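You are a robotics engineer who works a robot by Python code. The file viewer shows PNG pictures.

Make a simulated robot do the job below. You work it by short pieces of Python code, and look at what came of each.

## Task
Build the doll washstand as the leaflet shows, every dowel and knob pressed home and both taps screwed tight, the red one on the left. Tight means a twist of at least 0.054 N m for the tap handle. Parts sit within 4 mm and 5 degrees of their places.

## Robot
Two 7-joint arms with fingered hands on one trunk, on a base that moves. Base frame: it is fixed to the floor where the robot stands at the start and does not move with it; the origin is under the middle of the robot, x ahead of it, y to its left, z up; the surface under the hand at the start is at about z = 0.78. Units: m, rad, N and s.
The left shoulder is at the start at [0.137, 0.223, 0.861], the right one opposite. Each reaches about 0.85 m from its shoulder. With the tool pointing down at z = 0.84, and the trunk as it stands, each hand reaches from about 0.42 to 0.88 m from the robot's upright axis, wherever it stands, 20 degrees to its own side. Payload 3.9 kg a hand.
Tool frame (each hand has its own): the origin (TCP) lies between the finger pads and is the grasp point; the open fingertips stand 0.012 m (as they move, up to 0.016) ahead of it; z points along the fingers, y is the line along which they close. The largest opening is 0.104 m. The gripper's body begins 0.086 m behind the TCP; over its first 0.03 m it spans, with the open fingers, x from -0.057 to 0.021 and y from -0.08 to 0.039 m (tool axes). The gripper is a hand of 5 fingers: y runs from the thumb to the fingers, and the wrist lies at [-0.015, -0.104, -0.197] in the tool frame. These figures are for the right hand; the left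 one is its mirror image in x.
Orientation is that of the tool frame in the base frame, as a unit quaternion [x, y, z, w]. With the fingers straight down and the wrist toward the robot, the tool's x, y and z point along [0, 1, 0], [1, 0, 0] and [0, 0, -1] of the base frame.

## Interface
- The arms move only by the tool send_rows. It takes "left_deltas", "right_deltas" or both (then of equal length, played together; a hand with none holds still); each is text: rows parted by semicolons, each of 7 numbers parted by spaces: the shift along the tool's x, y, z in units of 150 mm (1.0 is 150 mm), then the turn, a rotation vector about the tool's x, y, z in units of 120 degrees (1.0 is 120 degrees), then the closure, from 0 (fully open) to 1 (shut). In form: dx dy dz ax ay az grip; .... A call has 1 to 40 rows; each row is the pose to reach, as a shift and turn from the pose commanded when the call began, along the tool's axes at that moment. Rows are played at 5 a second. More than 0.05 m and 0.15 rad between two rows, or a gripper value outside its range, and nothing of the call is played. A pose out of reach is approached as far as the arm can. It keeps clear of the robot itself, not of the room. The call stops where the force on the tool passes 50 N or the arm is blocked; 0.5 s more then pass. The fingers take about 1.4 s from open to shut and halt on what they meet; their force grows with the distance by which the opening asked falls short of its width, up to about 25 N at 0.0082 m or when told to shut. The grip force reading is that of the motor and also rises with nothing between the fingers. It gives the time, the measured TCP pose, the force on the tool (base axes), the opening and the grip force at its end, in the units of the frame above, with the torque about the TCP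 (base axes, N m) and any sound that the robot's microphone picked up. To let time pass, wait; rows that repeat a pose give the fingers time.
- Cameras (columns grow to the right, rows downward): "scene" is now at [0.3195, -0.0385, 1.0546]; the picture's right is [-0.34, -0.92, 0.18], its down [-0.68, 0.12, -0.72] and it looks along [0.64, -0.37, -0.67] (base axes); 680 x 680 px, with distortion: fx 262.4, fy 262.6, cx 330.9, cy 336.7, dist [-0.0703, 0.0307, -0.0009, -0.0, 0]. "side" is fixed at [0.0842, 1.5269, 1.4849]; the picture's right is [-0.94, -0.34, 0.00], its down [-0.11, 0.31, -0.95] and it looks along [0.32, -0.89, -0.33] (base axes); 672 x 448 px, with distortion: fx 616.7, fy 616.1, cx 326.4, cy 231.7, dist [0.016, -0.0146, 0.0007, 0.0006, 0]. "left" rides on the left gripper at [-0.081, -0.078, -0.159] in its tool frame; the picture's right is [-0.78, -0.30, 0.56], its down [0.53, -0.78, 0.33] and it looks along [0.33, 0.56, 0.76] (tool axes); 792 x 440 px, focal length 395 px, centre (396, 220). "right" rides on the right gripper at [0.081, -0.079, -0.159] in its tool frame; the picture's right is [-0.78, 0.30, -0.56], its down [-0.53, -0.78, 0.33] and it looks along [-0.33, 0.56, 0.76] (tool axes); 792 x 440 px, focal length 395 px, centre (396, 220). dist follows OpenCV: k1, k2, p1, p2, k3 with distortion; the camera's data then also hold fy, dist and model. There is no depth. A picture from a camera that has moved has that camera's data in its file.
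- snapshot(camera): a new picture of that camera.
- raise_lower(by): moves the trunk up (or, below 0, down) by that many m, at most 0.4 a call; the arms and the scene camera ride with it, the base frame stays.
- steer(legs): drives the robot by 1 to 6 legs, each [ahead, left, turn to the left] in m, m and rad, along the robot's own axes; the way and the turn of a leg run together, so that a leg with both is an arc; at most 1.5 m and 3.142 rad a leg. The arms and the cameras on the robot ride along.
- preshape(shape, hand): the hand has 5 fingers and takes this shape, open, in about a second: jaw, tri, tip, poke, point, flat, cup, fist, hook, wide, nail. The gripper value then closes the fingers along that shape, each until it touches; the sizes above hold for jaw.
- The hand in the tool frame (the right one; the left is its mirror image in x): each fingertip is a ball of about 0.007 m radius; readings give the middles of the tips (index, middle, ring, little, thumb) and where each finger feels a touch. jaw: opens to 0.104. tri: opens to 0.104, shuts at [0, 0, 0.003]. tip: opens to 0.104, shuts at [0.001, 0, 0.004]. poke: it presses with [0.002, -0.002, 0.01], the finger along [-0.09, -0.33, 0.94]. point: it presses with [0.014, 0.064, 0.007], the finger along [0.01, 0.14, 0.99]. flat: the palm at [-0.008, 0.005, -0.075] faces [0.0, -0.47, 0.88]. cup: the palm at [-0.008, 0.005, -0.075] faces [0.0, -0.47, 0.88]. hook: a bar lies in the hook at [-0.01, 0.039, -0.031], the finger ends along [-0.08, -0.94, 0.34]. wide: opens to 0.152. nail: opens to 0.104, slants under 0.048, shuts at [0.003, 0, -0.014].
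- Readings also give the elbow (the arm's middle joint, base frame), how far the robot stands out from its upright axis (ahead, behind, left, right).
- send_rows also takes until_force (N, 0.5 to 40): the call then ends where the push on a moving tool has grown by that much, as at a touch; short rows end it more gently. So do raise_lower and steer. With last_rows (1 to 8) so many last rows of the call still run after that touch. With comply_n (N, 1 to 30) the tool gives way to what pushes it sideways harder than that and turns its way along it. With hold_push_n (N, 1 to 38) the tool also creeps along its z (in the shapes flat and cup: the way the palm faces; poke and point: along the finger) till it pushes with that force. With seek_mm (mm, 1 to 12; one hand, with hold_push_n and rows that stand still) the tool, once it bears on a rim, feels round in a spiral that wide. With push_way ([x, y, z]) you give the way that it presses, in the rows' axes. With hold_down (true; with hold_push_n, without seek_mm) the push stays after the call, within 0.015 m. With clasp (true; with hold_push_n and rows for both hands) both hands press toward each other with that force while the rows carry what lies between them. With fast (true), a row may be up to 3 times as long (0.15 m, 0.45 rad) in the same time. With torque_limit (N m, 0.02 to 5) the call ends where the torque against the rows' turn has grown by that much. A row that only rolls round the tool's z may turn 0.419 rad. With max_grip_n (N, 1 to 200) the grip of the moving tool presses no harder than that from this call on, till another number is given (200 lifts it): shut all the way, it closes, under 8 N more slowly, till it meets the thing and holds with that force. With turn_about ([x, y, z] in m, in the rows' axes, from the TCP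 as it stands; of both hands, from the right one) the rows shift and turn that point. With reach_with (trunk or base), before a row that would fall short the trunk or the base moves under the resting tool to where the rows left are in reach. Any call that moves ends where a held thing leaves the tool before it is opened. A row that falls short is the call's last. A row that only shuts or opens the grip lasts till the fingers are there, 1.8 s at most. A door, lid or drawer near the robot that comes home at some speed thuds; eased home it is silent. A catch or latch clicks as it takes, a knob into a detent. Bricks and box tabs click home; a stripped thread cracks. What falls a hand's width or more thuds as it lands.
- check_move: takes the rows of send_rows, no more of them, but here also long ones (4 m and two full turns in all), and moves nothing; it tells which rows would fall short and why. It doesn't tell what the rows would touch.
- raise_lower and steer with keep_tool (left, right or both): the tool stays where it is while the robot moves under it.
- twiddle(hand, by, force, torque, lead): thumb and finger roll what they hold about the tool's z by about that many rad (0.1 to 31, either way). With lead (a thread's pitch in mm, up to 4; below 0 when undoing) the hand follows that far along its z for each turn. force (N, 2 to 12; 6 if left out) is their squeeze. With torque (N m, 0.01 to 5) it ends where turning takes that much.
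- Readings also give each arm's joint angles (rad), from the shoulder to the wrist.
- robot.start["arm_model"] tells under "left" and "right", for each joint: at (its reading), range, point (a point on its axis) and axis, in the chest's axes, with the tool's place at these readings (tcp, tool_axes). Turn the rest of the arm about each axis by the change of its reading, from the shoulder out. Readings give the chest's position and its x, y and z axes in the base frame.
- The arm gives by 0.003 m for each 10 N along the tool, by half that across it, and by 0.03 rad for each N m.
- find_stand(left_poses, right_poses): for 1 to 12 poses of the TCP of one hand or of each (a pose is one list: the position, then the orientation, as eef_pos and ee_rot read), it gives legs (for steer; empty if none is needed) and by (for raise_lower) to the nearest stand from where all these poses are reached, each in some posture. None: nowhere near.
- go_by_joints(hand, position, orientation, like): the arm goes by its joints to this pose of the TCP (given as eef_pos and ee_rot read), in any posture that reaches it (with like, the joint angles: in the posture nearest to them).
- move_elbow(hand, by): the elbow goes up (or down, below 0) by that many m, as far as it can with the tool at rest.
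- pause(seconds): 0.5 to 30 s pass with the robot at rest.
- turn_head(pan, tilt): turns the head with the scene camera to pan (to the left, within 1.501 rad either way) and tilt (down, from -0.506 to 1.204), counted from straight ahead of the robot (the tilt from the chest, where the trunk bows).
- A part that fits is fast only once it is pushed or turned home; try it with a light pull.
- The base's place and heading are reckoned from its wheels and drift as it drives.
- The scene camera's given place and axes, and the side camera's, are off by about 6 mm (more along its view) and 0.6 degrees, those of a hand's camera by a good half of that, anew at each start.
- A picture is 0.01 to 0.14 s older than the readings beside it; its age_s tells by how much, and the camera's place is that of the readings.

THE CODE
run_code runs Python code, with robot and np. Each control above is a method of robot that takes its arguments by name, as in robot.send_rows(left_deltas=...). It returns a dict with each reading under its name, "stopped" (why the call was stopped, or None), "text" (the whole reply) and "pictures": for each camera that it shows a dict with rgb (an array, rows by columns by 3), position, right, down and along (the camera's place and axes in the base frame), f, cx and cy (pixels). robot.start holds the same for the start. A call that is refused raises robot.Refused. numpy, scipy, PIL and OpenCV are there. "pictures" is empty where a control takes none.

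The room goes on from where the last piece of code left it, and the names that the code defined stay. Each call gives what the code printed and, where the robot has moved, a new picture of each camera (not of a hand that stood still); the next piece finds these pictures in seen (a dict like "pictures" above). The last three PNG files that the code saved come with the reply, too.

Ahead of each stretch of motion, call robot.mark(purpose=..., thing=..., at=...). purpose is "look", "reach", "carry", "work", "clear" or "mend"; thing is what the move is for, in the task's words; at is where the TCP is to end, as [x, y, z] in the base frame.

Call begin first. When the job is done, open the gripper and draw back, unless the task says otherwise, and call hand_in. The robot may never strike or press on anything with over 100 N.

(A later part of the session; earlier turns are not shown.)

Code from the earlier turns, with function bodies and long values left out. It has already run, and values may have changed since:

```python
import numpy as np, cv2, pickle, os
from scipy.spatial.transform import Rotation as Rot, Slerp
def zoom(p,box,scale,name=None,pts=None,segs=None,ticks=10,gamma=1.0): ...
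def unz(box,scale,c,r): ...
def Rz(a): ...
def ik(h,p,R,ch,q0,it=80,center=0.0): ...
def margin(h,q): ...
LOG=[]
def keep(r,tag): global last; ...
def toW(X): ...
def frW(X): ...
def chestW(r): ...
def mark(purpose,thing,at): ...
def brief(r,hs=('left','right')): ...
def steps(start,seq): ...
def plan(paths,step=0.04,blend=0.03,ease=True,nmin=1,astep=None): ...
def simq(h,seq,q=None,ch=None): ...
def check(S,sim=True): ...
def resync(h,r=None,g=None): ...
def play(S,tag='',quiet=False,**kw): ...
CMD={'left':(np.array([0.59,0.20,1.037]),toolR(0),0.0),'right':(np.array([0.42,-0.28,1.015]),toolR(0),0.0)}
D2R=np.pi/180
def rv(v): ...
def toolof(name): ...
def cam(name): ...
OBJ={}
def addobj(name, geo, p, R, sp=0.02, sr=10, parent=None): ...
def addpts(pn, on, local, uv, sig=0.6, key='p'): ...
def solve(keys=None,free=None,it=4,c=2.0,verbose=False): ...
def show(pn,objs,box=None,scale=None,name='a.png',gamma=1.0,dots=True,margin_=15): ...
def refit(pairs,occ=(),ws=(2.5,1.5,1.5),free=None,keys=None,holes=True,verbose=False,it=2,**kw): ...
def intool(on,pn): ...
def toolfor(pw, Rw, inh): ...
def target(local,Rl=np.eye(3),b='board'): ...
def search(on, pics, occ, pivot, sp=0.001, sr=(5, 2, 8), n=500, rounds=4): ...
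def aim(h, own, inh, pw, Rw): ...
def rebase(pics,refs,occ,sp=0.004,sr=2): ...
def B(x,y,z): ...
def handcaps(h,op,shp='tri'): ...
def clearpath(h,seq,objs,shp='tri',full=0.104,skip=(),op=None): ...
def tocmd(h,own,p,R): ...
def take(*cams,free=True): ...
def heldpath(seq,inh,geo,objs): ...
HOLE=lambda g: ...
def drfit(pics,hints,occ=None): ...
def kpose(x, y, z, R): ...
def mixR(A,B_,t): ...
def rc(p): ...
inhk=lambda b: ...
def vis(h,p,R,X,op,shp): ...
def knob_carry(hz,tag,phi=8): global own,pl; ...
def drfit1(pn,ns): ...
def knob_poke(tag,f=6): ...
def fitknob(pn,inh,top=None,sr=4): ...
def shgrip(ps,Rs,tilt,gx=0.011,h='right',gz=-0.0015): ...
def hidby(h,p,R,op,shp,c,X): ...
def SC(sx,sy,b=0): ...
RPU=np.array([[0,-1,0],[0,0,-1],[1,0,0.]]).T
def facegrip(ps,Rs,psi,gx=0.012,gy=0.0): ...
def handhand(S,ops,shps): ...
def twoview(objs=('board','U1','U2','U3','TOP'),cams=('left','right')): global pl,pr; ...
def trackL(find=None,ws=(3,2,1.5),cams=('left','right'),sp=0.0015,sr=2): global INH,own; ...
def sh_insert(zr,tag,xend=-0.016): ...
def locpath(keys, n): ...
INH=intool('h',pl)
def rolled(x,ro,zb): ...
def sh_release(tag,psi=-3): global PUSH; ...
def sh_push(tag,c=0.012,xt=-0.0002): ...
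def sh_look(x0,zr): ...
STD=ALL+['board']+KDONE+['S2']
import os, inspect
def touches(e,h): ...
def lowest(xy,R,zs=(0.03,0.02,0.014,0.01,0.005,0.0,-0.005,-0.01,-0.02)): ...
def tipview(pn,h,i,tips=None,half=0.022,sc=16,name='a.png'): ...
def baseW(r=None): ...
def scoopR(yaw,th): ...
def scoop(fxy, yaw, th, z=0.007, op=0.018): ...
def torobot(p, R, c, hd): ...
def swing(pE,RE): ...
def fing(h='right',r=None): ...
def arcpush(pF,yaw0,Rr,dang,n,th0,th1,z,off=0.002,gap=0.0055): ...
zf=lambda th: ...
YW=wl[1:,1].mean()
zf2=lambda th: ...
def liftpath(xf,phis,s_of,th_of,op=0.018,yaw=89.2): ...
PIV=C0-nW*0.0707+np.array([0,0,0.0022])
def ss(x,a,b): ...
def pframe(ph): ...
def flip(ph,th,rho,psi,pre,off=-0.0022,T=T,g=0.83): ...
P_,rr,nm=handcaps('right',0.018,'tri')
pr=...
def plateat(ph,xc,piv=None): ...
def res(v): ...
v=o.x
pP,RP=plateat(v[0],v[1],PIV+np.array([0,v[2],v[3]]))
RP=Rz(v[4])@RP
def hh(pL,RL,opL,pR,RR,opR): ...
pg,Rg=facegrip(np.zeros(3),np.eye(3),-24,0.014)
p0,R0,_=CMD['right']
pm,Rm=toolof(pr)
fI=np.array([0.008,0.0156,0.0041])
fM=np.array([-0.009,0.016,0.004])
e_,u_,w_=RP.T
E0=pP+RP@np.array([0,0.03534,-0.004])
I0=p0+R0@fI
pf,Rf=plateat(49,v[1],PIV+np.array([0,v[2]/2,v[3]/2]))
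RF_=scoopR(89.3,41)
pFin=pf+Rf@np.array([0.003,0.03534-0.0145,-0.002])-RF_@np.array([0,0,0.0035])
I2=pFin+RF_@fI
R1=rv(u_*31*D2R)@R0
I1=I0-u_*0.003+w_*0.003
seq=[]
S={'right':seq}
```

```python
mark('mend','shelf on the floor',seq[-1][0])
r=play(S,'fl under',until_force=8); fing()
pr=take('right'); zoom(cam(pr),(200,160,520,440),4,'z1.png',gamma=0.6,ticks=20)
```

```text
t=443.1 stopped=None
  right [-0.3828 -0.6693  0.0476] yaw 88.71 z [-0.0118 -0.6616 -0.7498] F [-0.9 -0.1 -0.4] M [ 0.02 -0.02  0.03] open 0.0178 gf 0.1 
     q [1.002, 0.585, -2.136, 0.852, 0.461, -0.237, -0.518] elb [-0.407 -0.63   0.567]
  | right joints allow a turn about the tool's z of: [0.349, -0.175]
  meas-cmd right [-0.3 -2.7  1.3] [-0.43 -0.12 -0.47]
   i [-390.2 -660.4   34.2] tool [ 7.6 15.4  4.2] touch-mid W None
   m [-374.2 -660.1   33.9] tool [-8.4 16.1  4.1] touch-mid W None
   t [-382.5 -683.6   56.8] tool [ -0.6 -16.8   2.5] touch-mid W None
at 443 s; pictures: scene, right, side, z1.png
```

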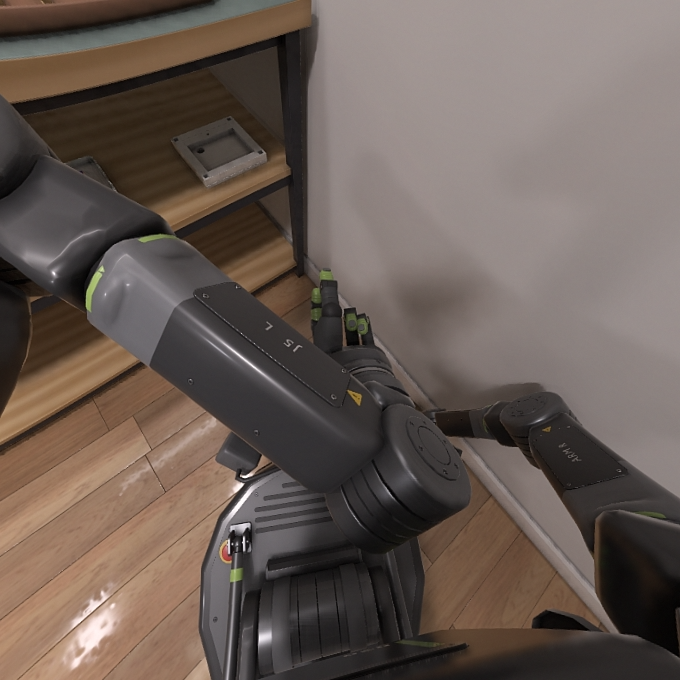

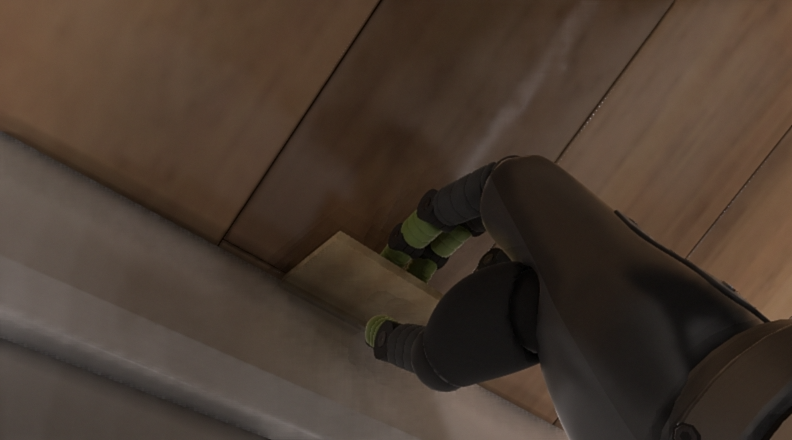

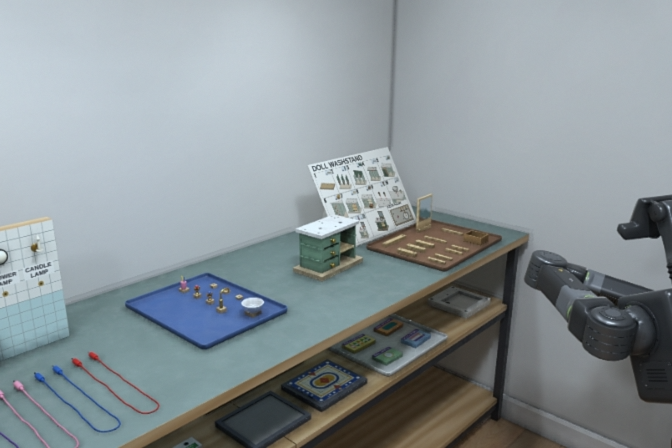

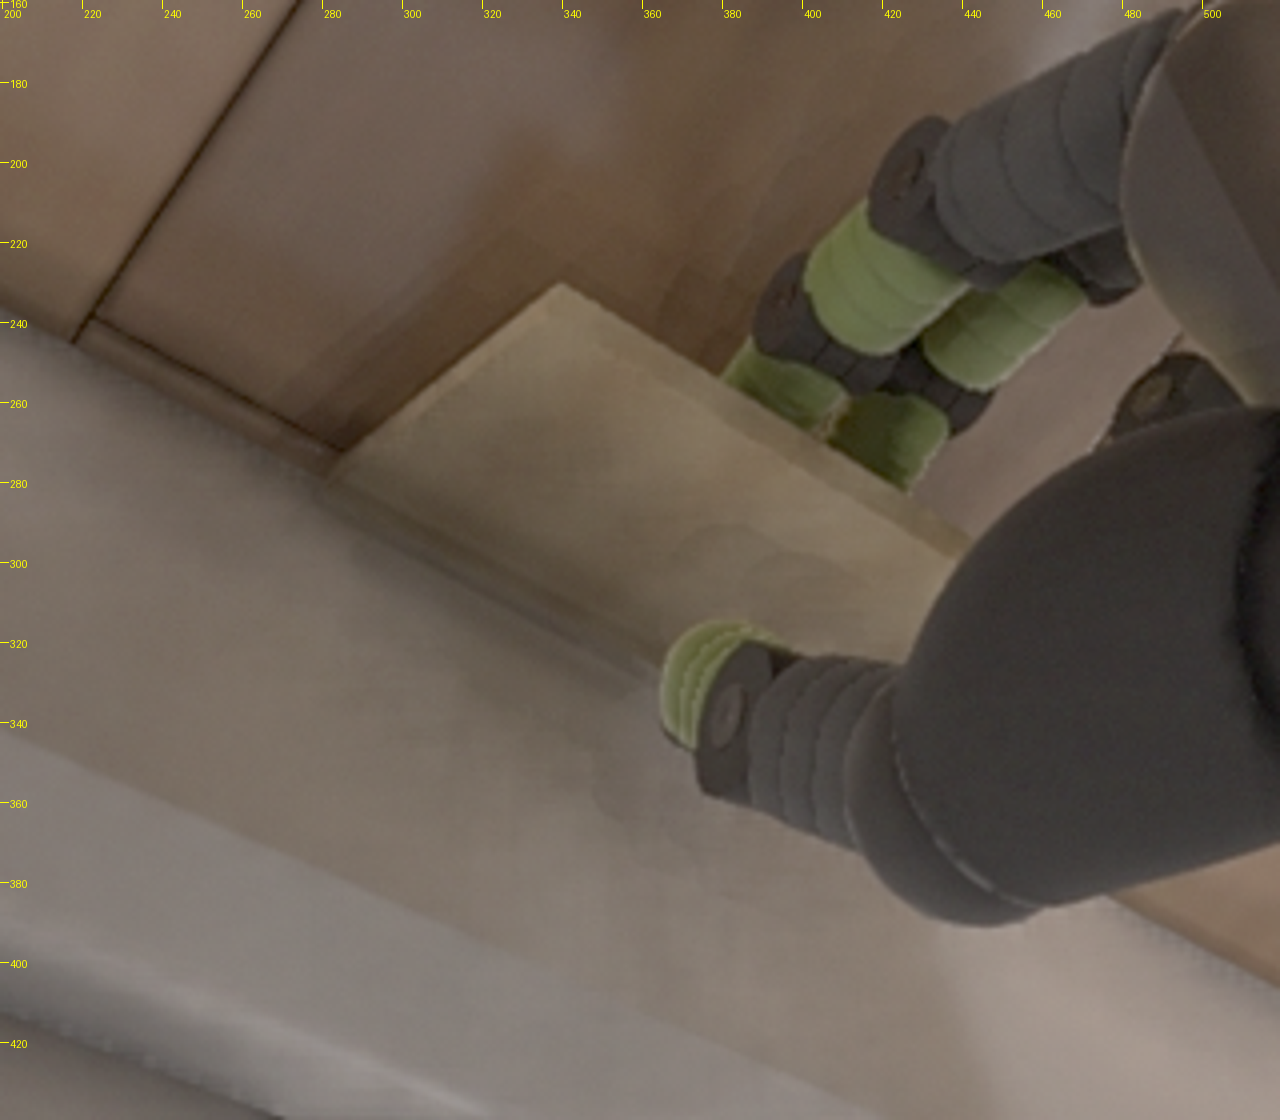

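```python
p,R,g=CMD['right']
mark('mend','shelf on the floor',p)
r=play({'right':[(p,R,1.0)]},'fl pinch',max_grip_n=8); fing()
t=touches(r,'right')
if t and t[4] is not None and t[0] is not None:
    u,w=pframe(49); pT=p+u*0.028
    mark('mend','shelf on the floor',pT)
    r=play(plan({'right':[(pT,R,1.0)]},step=0.009),'fl lift'); fing()
pr=take('right'); zoom(cam(pr),(200,160,520,440),4,'z1.png',gamma=0.6,ticks=20)
```

```text
t=444.4 stopped=None
  right [-0.3825 -0.6693  0.0474] yaw 88.77 z [-0.0137 -0.6618 -0.7495] F [ 0.7 -0.2  0. ] M [-0.    0.03  0.01] open 0.0022 gf 7.9 
     q [1.002, 0.581, -2.14, 0.848, 0.466, -0.236, -0.52] elb [-0.406 -0.632  0.566]
  | left_mean force: [0.12, 0.2, 0.08]
  | right_mean force: [0.04, 0.32, 0.11]
  | right_touch: [[0.0079, 0.0029, 0.0038], [-0.0094, 0.0034, 0.0037], -, -, [0.0004, -0.002, 0.0029]]
  | right joints allow a turn about the tool's z of: [0.349, -0.175]
  meas-cmd right [ 0.  -2.7  1.1] [-0.45 -0.02 -0.51]
   i [-390.6 -666.3   39.7] tool [8.2 7.2 3.9] touch-mid W [ 0.2 -3.2  2.9]
   m [-373.5 -665.4   39.2] tool [-8.9  8.5  3.5] touch-mid W [ 0.4 -4.   3.2]
   t [-382.  -677.4   49.8] tool [-0.7 -7.7  3.6] touch-mid W [-1.   4.8 -3.2]
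t=445.8 stopped=None
  right [-0.3818 -0.6496  0.069 ] yaw 88.85 z [-0.0111 -0.6617 -0.7497] F [ 0.2  0.7 -0.2] M [ 0.02 -0.03  0.02] open 0.0017 gf 8.0 
     q [1.012, 0.667, -2.066, 1.056, 0.354, -0.37, -0.483] elb [-0.417 -0.652  0.584]
  | right_touch: [[0.0097, 0.0012, 0.0042], [-0.0084, 0.0028, 0.0035], -, -, [0.0005, -0.0032, 0.0036]]
  | right joints allow a turn about the tool's z of: [0.698, -1.396]
  meas-cmd right [ 0.4 -1.3  1.5] [-0.44 -0.08 -0.37]
   i [-390.3 -646.3   61.7] tool [8.6 7.2 3.4] touch-mid W [-1.2 -5.   3.4]
   m [-372.8 -645.7   60.8] tool [-8.9  8.5  3.5] touch-mid W [-0.6 -4.3  3.8]
   t [-381.3 -657.7   71.4] tool [-0.7 -7.7  3.6] touch-mid W [-1.1  3.4 -3. ]
at 446 s; pictures: scene, right, side, z1.png
```

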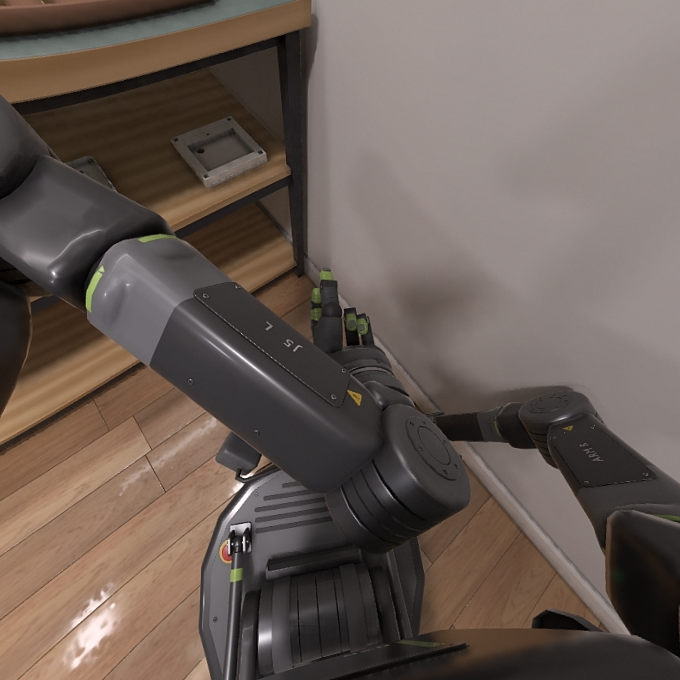

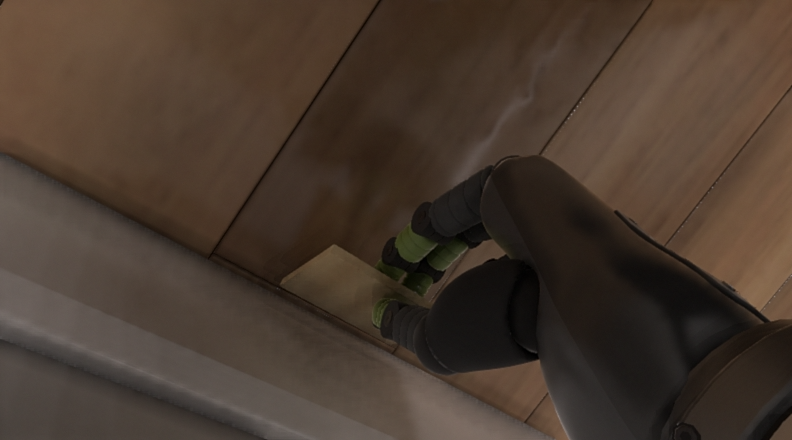

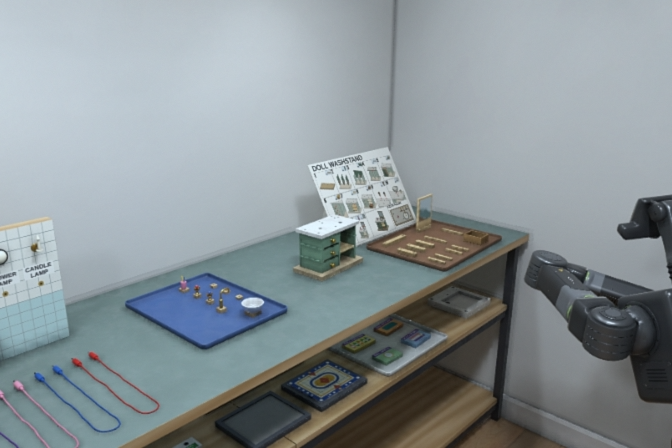

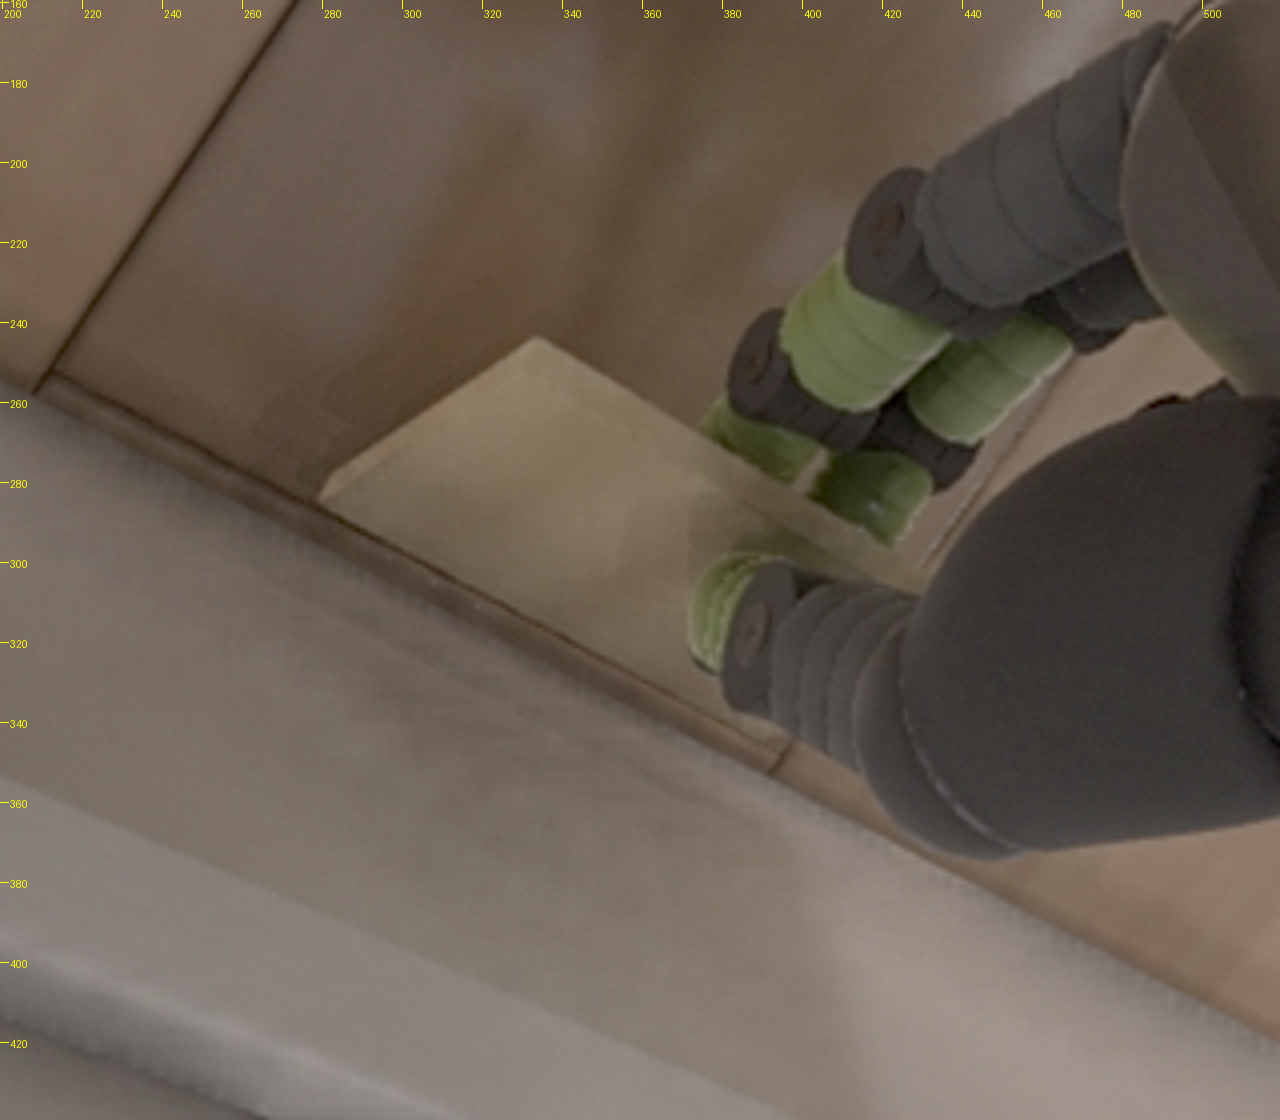

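```python
def fitheld(pn,inh,h='hR',corners=None,box=None,sc=None):
    p,R=toolof(pn); addobj(h,'shelf',p+R@inh[0],R@inh[1],sp=0.004,sr=5)
    if corners:
        addpts(pn,h,np.array([[a*0.04005,b*0.03534,c*0.004] for (a,b,c),_ in corners]),np.array([unz(box,sc,*q) for _,q in corners]),0.7)
        solve(free=['obj:'+h])
    refit([(pn,h)],free=['obj:'+h],ws=(2,1.5)); return intool(h,pn)
Rin=RF_.T@Rf; pin=RF_.T@(pf-pFin); print(pin,Rin.round(2))
INR=fitheld(pr,(pin,Rin),corners=[((-1,1,-1),(537,336)),((-1,-1,0),(318,498)),((-1,-1,-1),(335,471))],box=(200,160),sc=4)
print(INR[0],INR[1].round(3)); show(pr,['hR'],name='s1.png',gamma=0.6)
print('pinch in plate frame',np.round(INR[1].T@(np.array([0,0,0.0035])-INR[0])*1000,1))
```

```text
[ 0.003  -0.002   0.0243] [[-1. -0.  0.]
 [-0. -0. -1.]
 [ 0. -1. -0.]]
[ 0.004  -0.0048  0.021 ] [[-1.     0.015 -0.002]
 [ 0.002 -0.017 -1.   ]
 [-0.015 -1.     0.017]]
s1.png box (263, 228, 485, 360) scale 5.856
pinch in plate frame [ 4.3 17.3 -5.1]
at 446 s; pictures: s1.png
```

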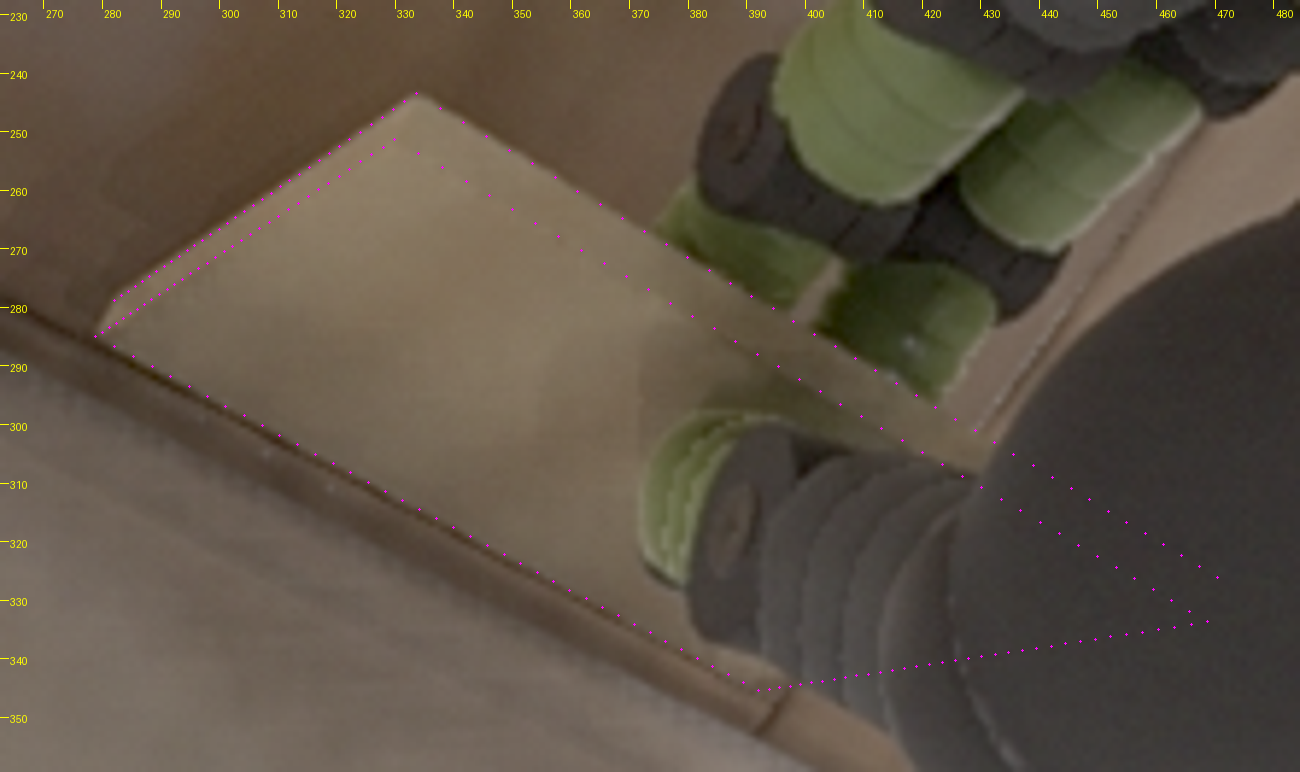

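```python
INR=(np.array([0.003,-0.002,0.0235]),INR[1]); INRf=(INR[0]*[1,-1,1]*0+INR[0],INR[1]@Rz(180))
cB,hB=baseW()
def torob(p,R): return Rz(-hB)@(p-cB),Rz(-hB)@R
e197=[e for e in LOG if e['tag']=='s2 out'][0]; CH16=chestW(e197); chLow=torob(*chestW(last)); print(CH16[0],chLow[0])
ps,Rs=torob(*CMD['right'][:2]); q0=np.array(last['right_joint angles'])
# trunk up: the tool rises with it
q=q0.copy()
for t in np.linspace(0,1,8)[1:]:
    q,e,pts=ik('right',ps+[0,0,0.186*t],Rs,(chLow[0]+(CH16[0]-chLow[0])*t,mixR(chLow[1],CH16[1],t)),q)
print('after trunk',np.round(q,2),e,pts[3]); q1=q; ps1=ps+[0,0,0.186]
BX=0.02
HP=np.array([0.485-BX,-0.06,0.872]); HR=Rz(-15)
pH,RH=toolfor(HP,HR,INRf); print(pH,RH.round(2))
def upath(p_s,ye,n=34,c0=np.zeros(3)):
    out=[]
    for t in np.linspace(0,1,n+1)[1:]:
        s=ss(t,-0.15,1.15); s=(s-ss(0,-0.15,1.15))/(ss(1,-0.15,1.15)-ss(0,-0.15,1.15))
        A,Bq,C,D=p_s,np.array([0.42,-0.36,0.5])+c0,np.array([0.47,-0.25,0.87])+c0,pH+c0
        p=(1-s)**3*A+3*(1-s)**2*s*Bq+3*(1-s)*s*s*C+s**3*D
        R=scoopR(120+(ye-120)*s,41-25*np.sin(np.pi*min(1,s*1.4))*1+49*ss(s,0.4,1))
        out.append([p,R,1.0])
    Rc=out[-1][1].T@RH
    for k,o in enumerate(out): o[1]=o[1]@mixR(np.eye(3),Rc,(k+1)/n)
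    return [tuple(o) for o in out]
for ye in (-105,255):
    seq=upath(ps1,ye); o=simq('right',seq,q=q1,ch=CH16); print(ye,steps((ps1,Rs,1),seq))
    for (p,R,g),(q,e,el,wr) in list(zip(seq,o))[3::5]+[(seq[-1],o[-1])]: print('  ',np.round(p,2),np.round(q,2),'%.4f'%e,'m %.2f'%margin('right',q).min(),np.round(el,2))
```

```text
[ 0.015  -0.0039  1.0676] [ 0.1212 -0.0024  0.8462]
after trunk [ 0.51  0.31 -1.68  0.26  1.68 -0.31 -2.12] 0.02069267847951513 [ 0.1627 -0.3063  0.7628]
[ 0.4557 -0.0817  0.8696] [[ 0.96  0.    0.27]
 [-0.27  0.02  0.96]
 [-0.   -1.    0.02]]
-105 (np.float64(0.03136030406519919), 0.1966407842804765)
   [ 0.32 -0.38  0.31] [ 0.65  0.25 -1.44  0.03  1.9  -0.62 -2.28] 0.0175 m 0.00 [ 0.21 -0.29  0.78]
   [ 0.37 -0.36  0.43] [ 0.84  0.35 -1.3   0.03  2.01 -1.   -1.92] 0.0686 m 0.00 [ 0.26 -0.32  0.82]
   [ 0.41 -0.32  0.57] [ 1.1   0.35 -1.31  0.03  1.9  -1.2  -1.13] 0.1449 m 0.00 [ 0.31 -0.32  0.88]
   [ 0.44 -0.26  0.71] [ 1.4   0.15 -1.5   0.03  1.55 -1.62  0.01] 0.1401 m 0.00 [ 0.36 -0.26  0.96]
   [ 0.45 -0.2   0.81] [ 1.51  0.18 -2.45  0.03  2.86 -2.01  0.65] 0.0938 m 0.00 [ 0.37 -0.27  0.98]
   [ 0.46 -0.13  0.86] [ 1.49  0.2  -1.84  0.03  2.68 -2.01  1.13] 0.1475 m 0.00 [ 0.37 -0.27  0.98]
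   [ 0.46 -0.08  0.87] [ 1.45  0.14 -0.57  0.03  1.58 -1.85  1.37] 0.2104 m 0.00 [ 0.37 -0.26  0.99]
   [ 0.46 -0.08  0.87] [ 1.45  0.14 -0.57  0.03  1.58 -1.85  1.37] 0.2104 m 0.00 [ 0.37 -0.26  0.99]
255 (np.float64(0.03136030406519919), 0.1622973310851236)
   [ 0.32 -0.38  0.31] [ 0.69  0.56 -1.78  0.7   1.6  -0.47 -2.09] 0.0001 m 0.67 [ 0.2  -0.38  0.81]
   [ 0.37 -0.36  0.43] [ 0.97  0.78 -1.79  1.13  1.63 -0.85 -2.3 ] 0.0000 m 0.70 [ 0.23 -0.44  0.89]
   [ 0.41 -0.32  0.57] [ 1.28  0.87 -1.81  1.48  1.57 -1.24 -2.4 ] 0.0000 m 0.60 [ 0.26 -0.46  0.96]
   [ 0.44 -0.26  0.71] [ 1.52  1.02 -1.78  2.    1.3  -1.28 -2.41] 0.0000 m 0.51 [ 0.24 -0.5   1.02]
   [ 0.45 -0.2   0.81] [ 1.53  1.27 -1.72  2.3   1.02 -0.8  -2.65] 0.0000 m 0.22 [ 0.16 -0.53  1.04]
   [ 0.46 -0.13  0.86] [ 2.26  1.04 -2.57  2.22  1.35 -0.13 -3.  ] 0.0009 m 0.00 [ 0.21 -0.5   1.14]
   [ 0.46 -0.08  0.87] [ 2.2   0.9  -2.5   2.1  -0.16  0.19 -1.55] 0.0000 m 0.06 [ 0.25 -0.48  1.14]
   [ 0.46 -0.08  0.87] [ 2.2   0.9  -2.5   2.1  -0.16  0.19 -1.55] 0.0000 m 0.06 [ 0.25 -0.48  1.14]
at 446 s; pictures: none, as the robot has not moved
```

```python
def upath(p_s,pE,RE,ye,n=34,c0=np.zeros(3),dip=25,lag=0.0):
    out=[]
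    for t in np.linspace(0,1,n+1)[1:]:
        s=(ss(t,-0.15,1.15)-ss(0,-0.15,1.15))/(ss(1,-0.15,1.15)-ss(0,-0.15,1.15))
        A,Bq,C,D=p_s,np.array([0.42,-0.38,0.32])+c0,np.array([0.50,-0.28,0.62])+c0,pE
        p=(1-s)**3*A+3*(1-s)**2*s*Bq+3*(1-s)*s*s*C+s**3*D
        R=scoopR(120+(ye-120)*(s**(1+lag)),41-dip*np.sin(np.pi*min(1,s*1.4))+49*ss(s,0.4,1))
        out.append([p,R,1.0])
    Rc=out[-1][1].T@RE
    for k,o in enumerate(out): o[1]=o[1]@mixR(np.eye(3),Rc,(k+1)/n)
    return [tuple(o) for o in out]
pWt=np.array([0.48,-0.17,0.70])
for ye in (-105,255):
    seq=upath(ps,pWt,RH,ye); o=simq('right',seq,q=q0,ch=chLow); print(ye,steps((ps,Rs,1),seq))
    for (p,R,g),(q,e,el,wr) in list(zip(seq,o))[3::5]: print('  ',np.round(p,2),np.round(q,2),'%.4f'%e,'m %.2f'%margin('right',q).min(),np.round(el,2))
    q=o[-1][0]
    for t in np.linspace(0,1,8)[1:]:
        q,e,pts=ik('right',pWt+[0,0,0.186*t],RH,(chLow[0]+(CH16[0]-chLow[0])*t,mixR(chLow[1],CH16[1],t)),q)
    print('  trunk up',np.round(q,2),e,pts[3].round(2)); q,e,pts=ik('right',pH,RH,CH16,q); print('  handover',np.round(q,2),e,pts[3].round(2))
```

```text
-105 (np.float64(0.029250163178709796), 0.1966407842804765)
   [ 0.32 -0.39  0.13] [ 1.27  0.8  -2.22  1.28  0.81 -0.27 -0.54] 0.0001 m 0.34 [ 0.3  -0.45  0.64]
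   [ 0.37 -0.37  0.24] [ 1.62  1.07 -2.31  1.61  1.26 -0.2  -0.49] 0.0001 m 0.25 [ 0.3  -0.51  0.73]
   [ 0.42 -0.34  0.37] [ 1.64  1.37 -1.93  2.02  0.87 -0.57  0.42] 0.0000 m 0.49 [ 0.22 -0.54  0.78]
   [ 0.46 -0.3   0.5 ] [ 1.91  1.22 -1.7   2.04  1.36 -1.31  1.01] 0.0000 m 0.47 [ 0.28 -0.53  0.8 ]
   [ 0.48 -0.25  0.6 ] [ 1.96  1.15 -1.58  1.7   2.09 -1.56  1.35] 0.0000 m 0.45 [ 0.3  -0.52  0.8 ]
   [ 0.48 -0.2   0.67] [ 1.94  1.38 -1.53  1.96  2.34 -1.17  1.79] 0.0000 m 0.52 [ 0.23 -0.54  0.81]
   [ 0.48 -0.17  0.7 ] [ 1.97  1.54 -1.53  2.31  2.15 -0.74  2.3 ] 0.0000 m 0.20 [ 0.18 -0.55  0.82]
  trunk up [ 1.66  1.26 -1.74  1.94  2.27 -0.69  2.09] 1.0292380530621764e-05 [ 0.17 -0.53  1.05]
  handover [ 1.72  1.09 -1.89  2.1   1.95 -0.43  2.49] 5.690902604617122e-06 [ 0.22 -0.51  1.06]
255 (np.float64(0.029250163178709796), 0.1622973310851236)
   [ 0.32 -0.39  0.13] [ 1.36  0.74 -2.42  1.31  0.65 -0.24 -0.74] 0.0001 m 0.14 [ 0.32 -0.44  0.64]
   [ 0.37 -0.37  0.24] [ 1.79  0.88 -2.56  1.6   1.65 -0.44 -2.  ] 0.0000 m 0.01 [ 0.35 -0.47  0.74]
   [ 0.42 -0.34  0.37] [ 2.19  0.94 -2.56  1.87  1.69 -0.88 -2.27] 0.0000 m 0.00 [ 0.35 -0.48  0.83]
   [ 0.46 -0.3   0.5 ] [ 2.58  1.13 -2.57  2.3   1.32 -1.03 -2.3 ] 0.0000 m 0.00 [ 0.29 -0.52  0.88]
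   [ 0.48 -0.25  0.6 ] [ 2.8   1.71 -2.52  2.51  1.2  -0.89 -2.96] 0.0000 m 0.01 [ 0.13 -0.55  0.79]
   [ 0.48 -0.2   0.67] [ 0.17  2.46 -0.34  2.4   1.16  0.46 -2.8 ] 0.0000 m 0.11 [ 0.26 -0.44  1.05]
   [ 0.48 -0.17  0.7 ] [ 0.13  2.57 -0.26  2.31  0.92  0.69 -2.61] 0.0000 m 0.00 [ 0.28 -0.41  1.07]
  trunk up [-0.62  2.57 -0.01  1.94  0.9   0.71 -2.5 ] 1.5832157056593574e-05 [ 0.26 -0.41  1.24]
  handover [-0.75  2.53  0.29  2.1   1.12  0.38 -2.69] 1.1645922359892732e-05 [ 0.28 -0.41  1.21]
at 446 s; pictures: none, as the robot has not moved
```

```python
def legto(c,hd):
    c0,h0=baseW(); th=np.radians(hd-h0); d=Rz(-h0)@(np.array([c[0],c[1],0])-c0); l=(Rz(-np.degrees(th)/2)@d)/np.sinc(th/2/np.pi); return [float(l[0]),float(l[1]),float(th)]
mark('mend','shelf',np.array([-0.36,0,0])+ps)
r=keep(robot.steer(legs=[legto((-0.36,0.0),0.0)]),'drive off wall'); brief(r); print(baseW())
for h in ('left','right'): resync(h,r)
cB,hB=baseW(); M=Rz(hB); ps,Rs=torob(*CMD['right'][:2]); print(ps)
pWt=np.array([0.48,-0.19,0.70])
seq=[(cB+M@p,M@R,g) for p,R,g in upath(ps,pWt,RH,-105,n=40,c0=np.zeros(3))]
print(steps(CMD['right'],seq))
S=plan({'right':seq},step=0.04,blend=0.004,astep=0.14); ok=check(S)
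pL,RL,_=CMD['left']; print(min(hh(pL,RL,0.028,p,R,0.002) for p,R,g in S['right']))
A_,ra,na=handcaps('left',0.028,'tri'); A_=A_@RL.T+pL
def platedist(pp,Rp,X,rr): 
    x=(X-pp)@Rp; q=np.abs(x-[0,0,-0.002])-[0.04,0.0353,0.002]; return (np.linalg.norm(np.maximum(q,0),axis=1)+np.minimum(q.max(1),0)-rr).min()
print(min(platedist(p+R@INR[0],R@INR[1],A_,ra) for p,R,g in S['right']))
```

```text
t=448.0 stopped=None
  left [ 0.1278 -0.0625  0.6844] yaw 28.54 z [ 0.9997 -0.0198  0.011 ] F [-0.   0.3  0.5] M [0.   0.05 0.02] open 0.0294 gf 0.0 
     q [2.168, -0.117, -1.737, 2.204, 0.798, -2.023, -0.939] elb [0.119 0.154 0.842]
  right [-0.0696 -0.4021  0.0706] yaw 119.50 z [ 0.3238 -0.5773 -0.7496] F [-0.6 -0.3 -0.9] M [ 0.   -0.03 -0.02] open 0.0004 gf 8.7 
     q [1.011, 0.668, -2.065, 1.056, 0.351, -0.37, -0.483] elb [-0.101 -0.418  0.583]
  | right_touch: [[0.0091, 0.003, 0.0043], [-0.0091, 0.0017, 0.0045], -, -, [0.002, -0.0023, 0.0033]]
(array([-0.3611, -0.0029,  0.    ]), np.float64(-0.5942835535105289))
[ 0.2957 -0.3962  0.0706]
(np.float64(0.02468363943123287), 0.16707536492777045)
right 34 rows; sim err 0.0001 margin 0.22 elbow zmin 0.59 q end [ 1.97  1.6  -1.53  2.28  2.22 -0.79  2.21] elb [-0.2  -0.56  0.82]
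right hand would fall short: row 27, 28, 29, 30, 31, 32, 33, 34 (row 27: joint 7 at its end (1 is at the shoulder); short by 0.004 m and 1.414 rad; another posture of the arm reaches the last pose; with reach_with the robot looks for a place from which the rows are in reach)
(np.float64(78.2), 'l2', 'm1')
0.027828564207158075
at 448 s; pictures: scene, right, left, side
```

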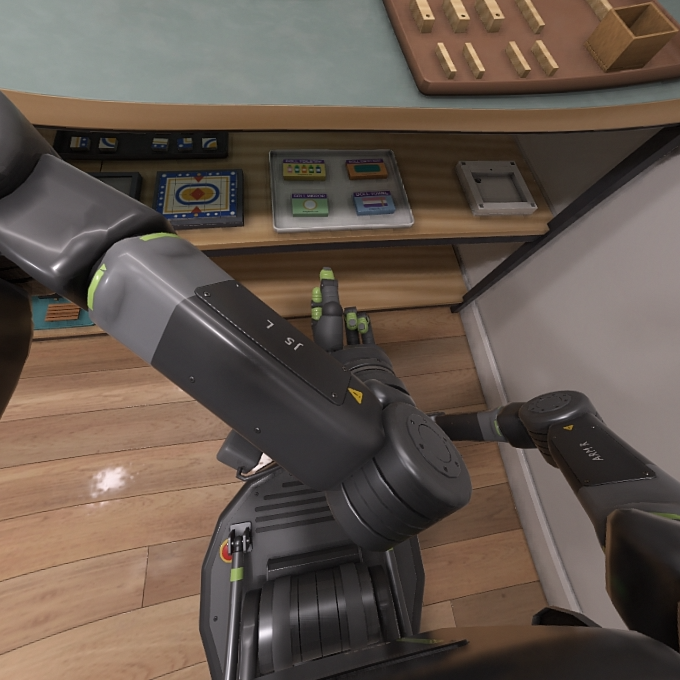

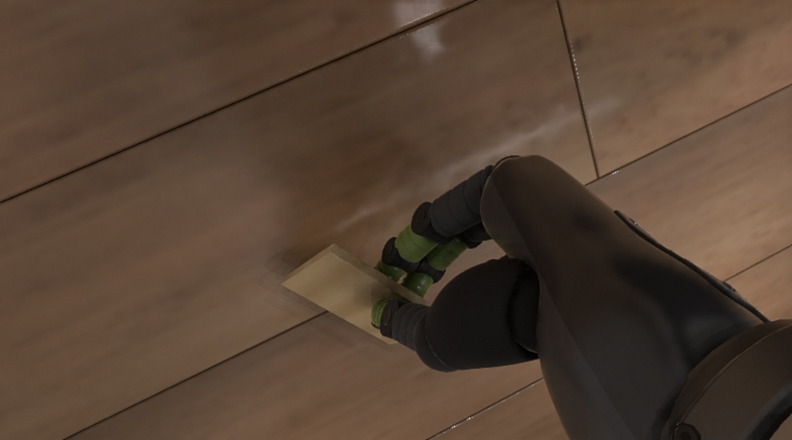

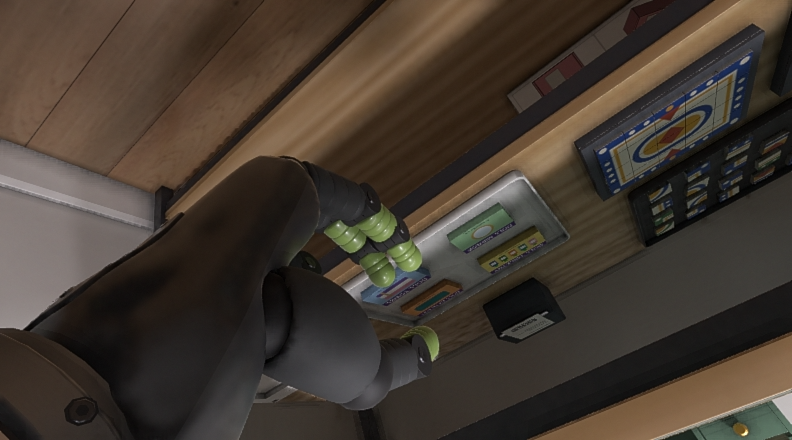

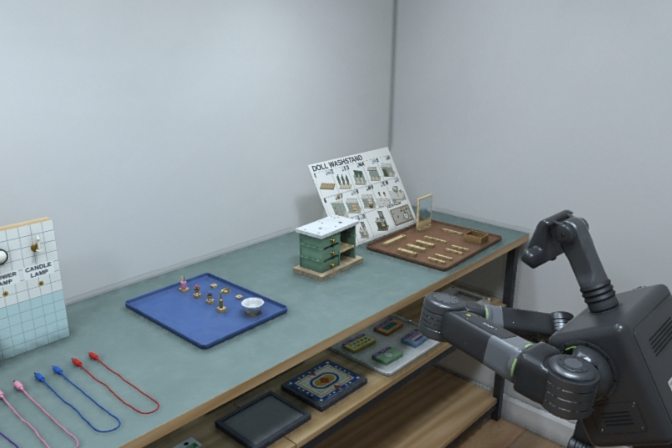

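```python
print([round(np.degrees(Rot.from_matrix(CMD['right'][1].T@R).magnitude())) for p,R,g in S['right']])
def rows(h,seq):
    p0,R0,_=CMD[h]; out=[]; prev=np.zeros(3)
    for p,R,g in seq:
        d=R0.T@(np.asarray(p)-p0)/0.15; a=Rot.from_matrix(R0.T@R).as_rotvec(); n=np.linalg.norm(a)
        if n>1.5:
            b=a/n*(n-2*np.pi)
            if np.linalg.norm(b-prev)<np.linalg.norm(a-prev): a=b
        prev=a; out.append(' '.join('%.5f'%x for x in (*d,*(a/np.radians(120)),g)))
    return '; '.join(out)
ok=check(S)
print(min(toW(frW(p))[0] for p,R,g in S['right']),max(p[0] for p,R,g in S['right']))
```

```text
[3, 10, 18, 26, 34, 41, 49, 57, 65, 73, 80, 88, 95, 102, 109, 115, 121, 127, 133, 139, 145, 151, 156, 162, 169, 176, 177, 171, 164, 157, 150, 144, 140, 139]
right 34 rows; sim err 0.0001 margin 0.22 elbow zmin 0.59 q end [ 1.97  1.6  -1.53  2.28  2.22 -0.79  2.21] elb [-0.2  -0.56  0.82]
every row is in reach
-0.06487284286022352 0.11960140983737402
at 448 s; pictures: scene, side
```

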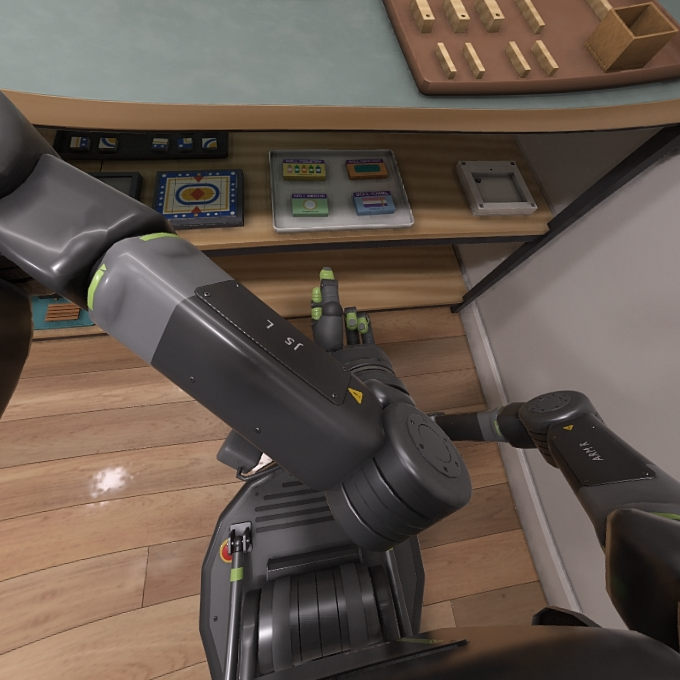

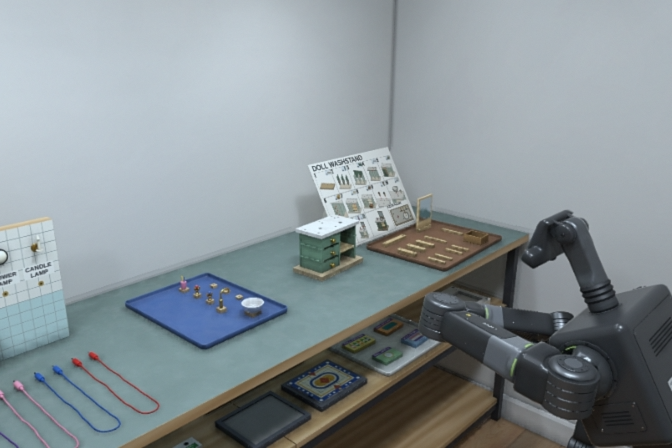

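```python
mark('carry','shelf',S['right'][-1][0])
r=play(S,'arm up'); fing()
t=touches(r,'right')
if r['stopped'] is None and t and t[4] is not None:
    mark('carry','shelf',S['right'][-1][0]+[0,0,0.186])
    r=keep(robot.raise_lower(by=0.186),'trunk up'); brief(r); print(r['trunk travel left (down, up)'],chestW(r)[0],r['stands out'])
    for h in ('left','right'): resync(h,r)
```

```text
t=455.7 stopped=None
  right [ 0.1145 -0.1961  0.6996] yaw 79.51 z [0.2813 0.9594 0.0188] F [-0.3 -0.6 -0.5] M [ 0.   -0.01 -0.01] open 0.0005 gf 8.7 
     q [1.756, 1.599, -1.316, 2.295, 2.22, -0.778, 2.211] elb [-0.204 -0.556  0.826]
  | right_touch: [[0.0087, 0.0022, 0.0034], [-0.0081, 0.0028, 0.0044], -, -, [0.0012, -0.0017, 0.0038]]
  | right joints allow a turn about the tool's z of: [1.396, -0.698]
  meas-cmd right [-2.3  1.8 -0.4] [ 0.07 -0.05  0.12]
   i [ 124.2 -194.7  691.6] tool [8.9 8.1 3.9] touch-mid W [-0.4 -0.5  5.9]
   m [ 108.1 -189.4  691.7] tool [-8.   8.   4.4] touch-mid W [-0.1 -0.1  5.2]
   t [ 116.1 -193.5  708.1] tool [ 0.8 -8.4  3.1] touch-mid W [ 0.6  0.7 -6.7]
t=458.6 stopped=None
  left [ 0.1289 -0.0635  0.8693] yaw 41.09 z [ 0.9998 -0.019   0.0043] F [-0.2  0.  -0.1] M [-0.01  0.03 -0.03] open 0.0294 gf 0.0 
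     q [1.763, 0.007, -1.901, 1.965, 0.637, -1.676, -1.082] elb [0.025 0.198 1.07 ]
  right [ 0.1164 -0.1952  0.8827] yaw 67.96 z [0.2847 0.9585 0.017 ] F [-0.1  0.4 -0.5] M [-0.01  0.01  0.  ] open 0.0005 gf 8.2 
     q [0.981, 1.25, -0.941, 1.932, 2.054, -0.89, 2.192] elb [-0.221 -0.533  0.993]
  | right_touch: [[0.0095, 0.0033, 0.0037], [-0.0083, 0.0029, 0.0039], -, -, [0.0017, -0.0023, 0.0022]]
[-0.186, 0.206] [-0.3442 -0.0059  1.0685] [0.503, 0.42, 0.281, 0.605]
at 459 s; pictures: scene, right, left, side
```

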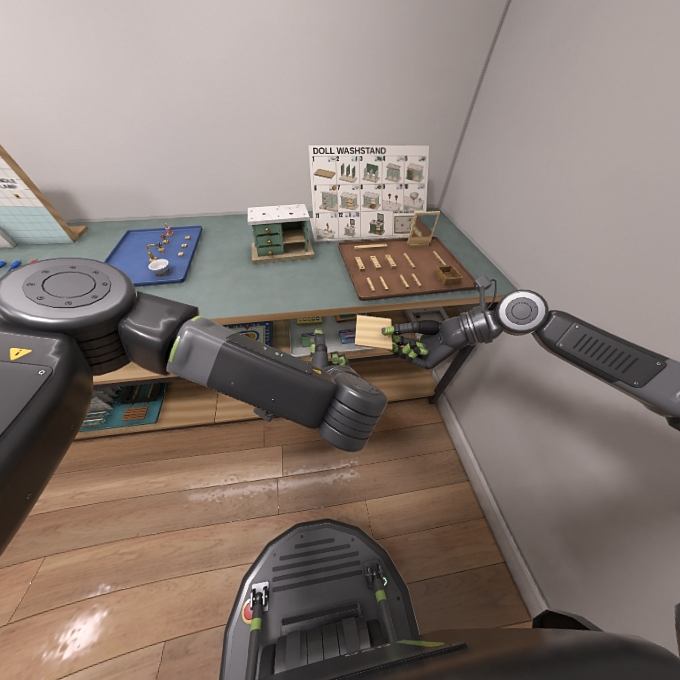

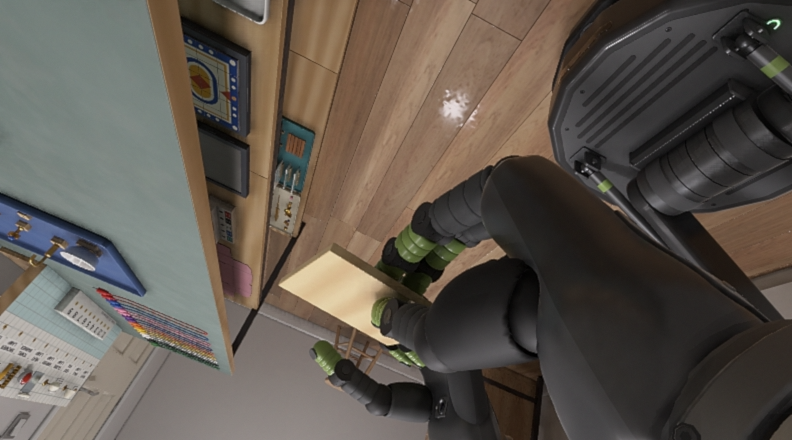

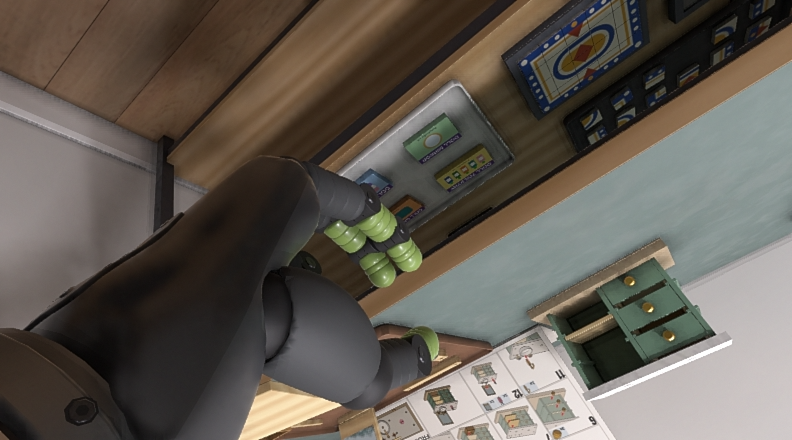

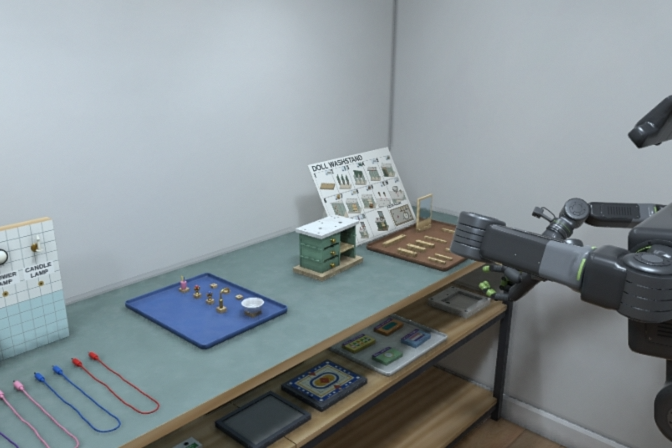

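```python
pl=take('left'); show(pl,['board','U1','U2','U3','TOP','K1','K2','K3'],name='s1.png')
for h in ('left','right'):
    p,R,g=CMD[h]; print(h,clearpath(h,[(p+np.array([d,0.005,0]),R,g) for d in np.linspace(0.15,0.385,20)],STD+['bs','mr','table']))
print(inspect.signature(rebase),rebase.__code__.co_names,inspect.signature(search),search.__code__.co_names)
print({k:(OBJ[k]['parent'],OBJ[k]['geo']) for k in OBJ if k in STD+['bs','mr'] or k.startswith('p_')})
```

```text
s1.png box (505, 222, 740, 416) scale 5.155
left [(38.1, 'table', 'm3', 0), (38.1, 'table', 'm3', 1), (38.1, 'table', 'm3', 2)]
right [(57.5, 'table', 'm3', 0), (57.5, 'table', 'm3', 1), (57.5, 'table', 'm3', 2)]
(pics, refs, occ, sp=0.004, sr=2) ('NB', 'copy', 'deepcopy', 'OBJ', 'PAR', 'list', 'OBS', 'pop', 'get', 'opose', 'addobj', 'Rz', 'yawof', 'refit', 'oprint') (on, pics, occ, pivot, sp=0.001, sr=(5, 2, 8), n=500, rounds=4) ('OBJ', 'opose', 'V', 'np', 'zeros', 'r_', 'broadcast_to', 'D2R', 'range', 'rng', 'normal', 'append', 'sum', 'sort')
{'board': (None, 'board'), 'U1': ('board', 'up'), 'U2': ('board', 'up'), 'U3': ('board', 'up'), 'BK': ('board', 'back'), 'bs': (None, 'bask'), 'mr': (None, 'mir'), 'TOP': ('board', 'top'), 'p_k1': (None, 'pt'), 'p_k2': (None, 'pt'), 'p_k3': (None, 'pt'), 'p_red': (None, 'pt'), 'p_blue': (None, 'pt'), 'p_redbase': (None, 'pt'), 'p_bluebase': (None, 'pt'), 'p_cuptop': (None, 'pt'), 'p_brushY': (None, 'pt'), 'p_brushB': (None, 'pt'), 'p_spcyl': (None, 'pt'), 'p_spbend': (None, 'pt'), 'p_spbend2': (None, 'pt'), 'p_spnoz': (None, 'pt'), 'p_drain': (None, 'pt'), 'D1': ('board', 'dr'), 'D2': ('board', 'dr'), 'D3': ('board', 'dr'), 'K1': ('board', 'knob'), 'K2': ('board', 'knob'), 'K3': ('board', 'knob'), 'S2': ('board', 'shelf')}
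at 459 s; pictures: s1.png
```

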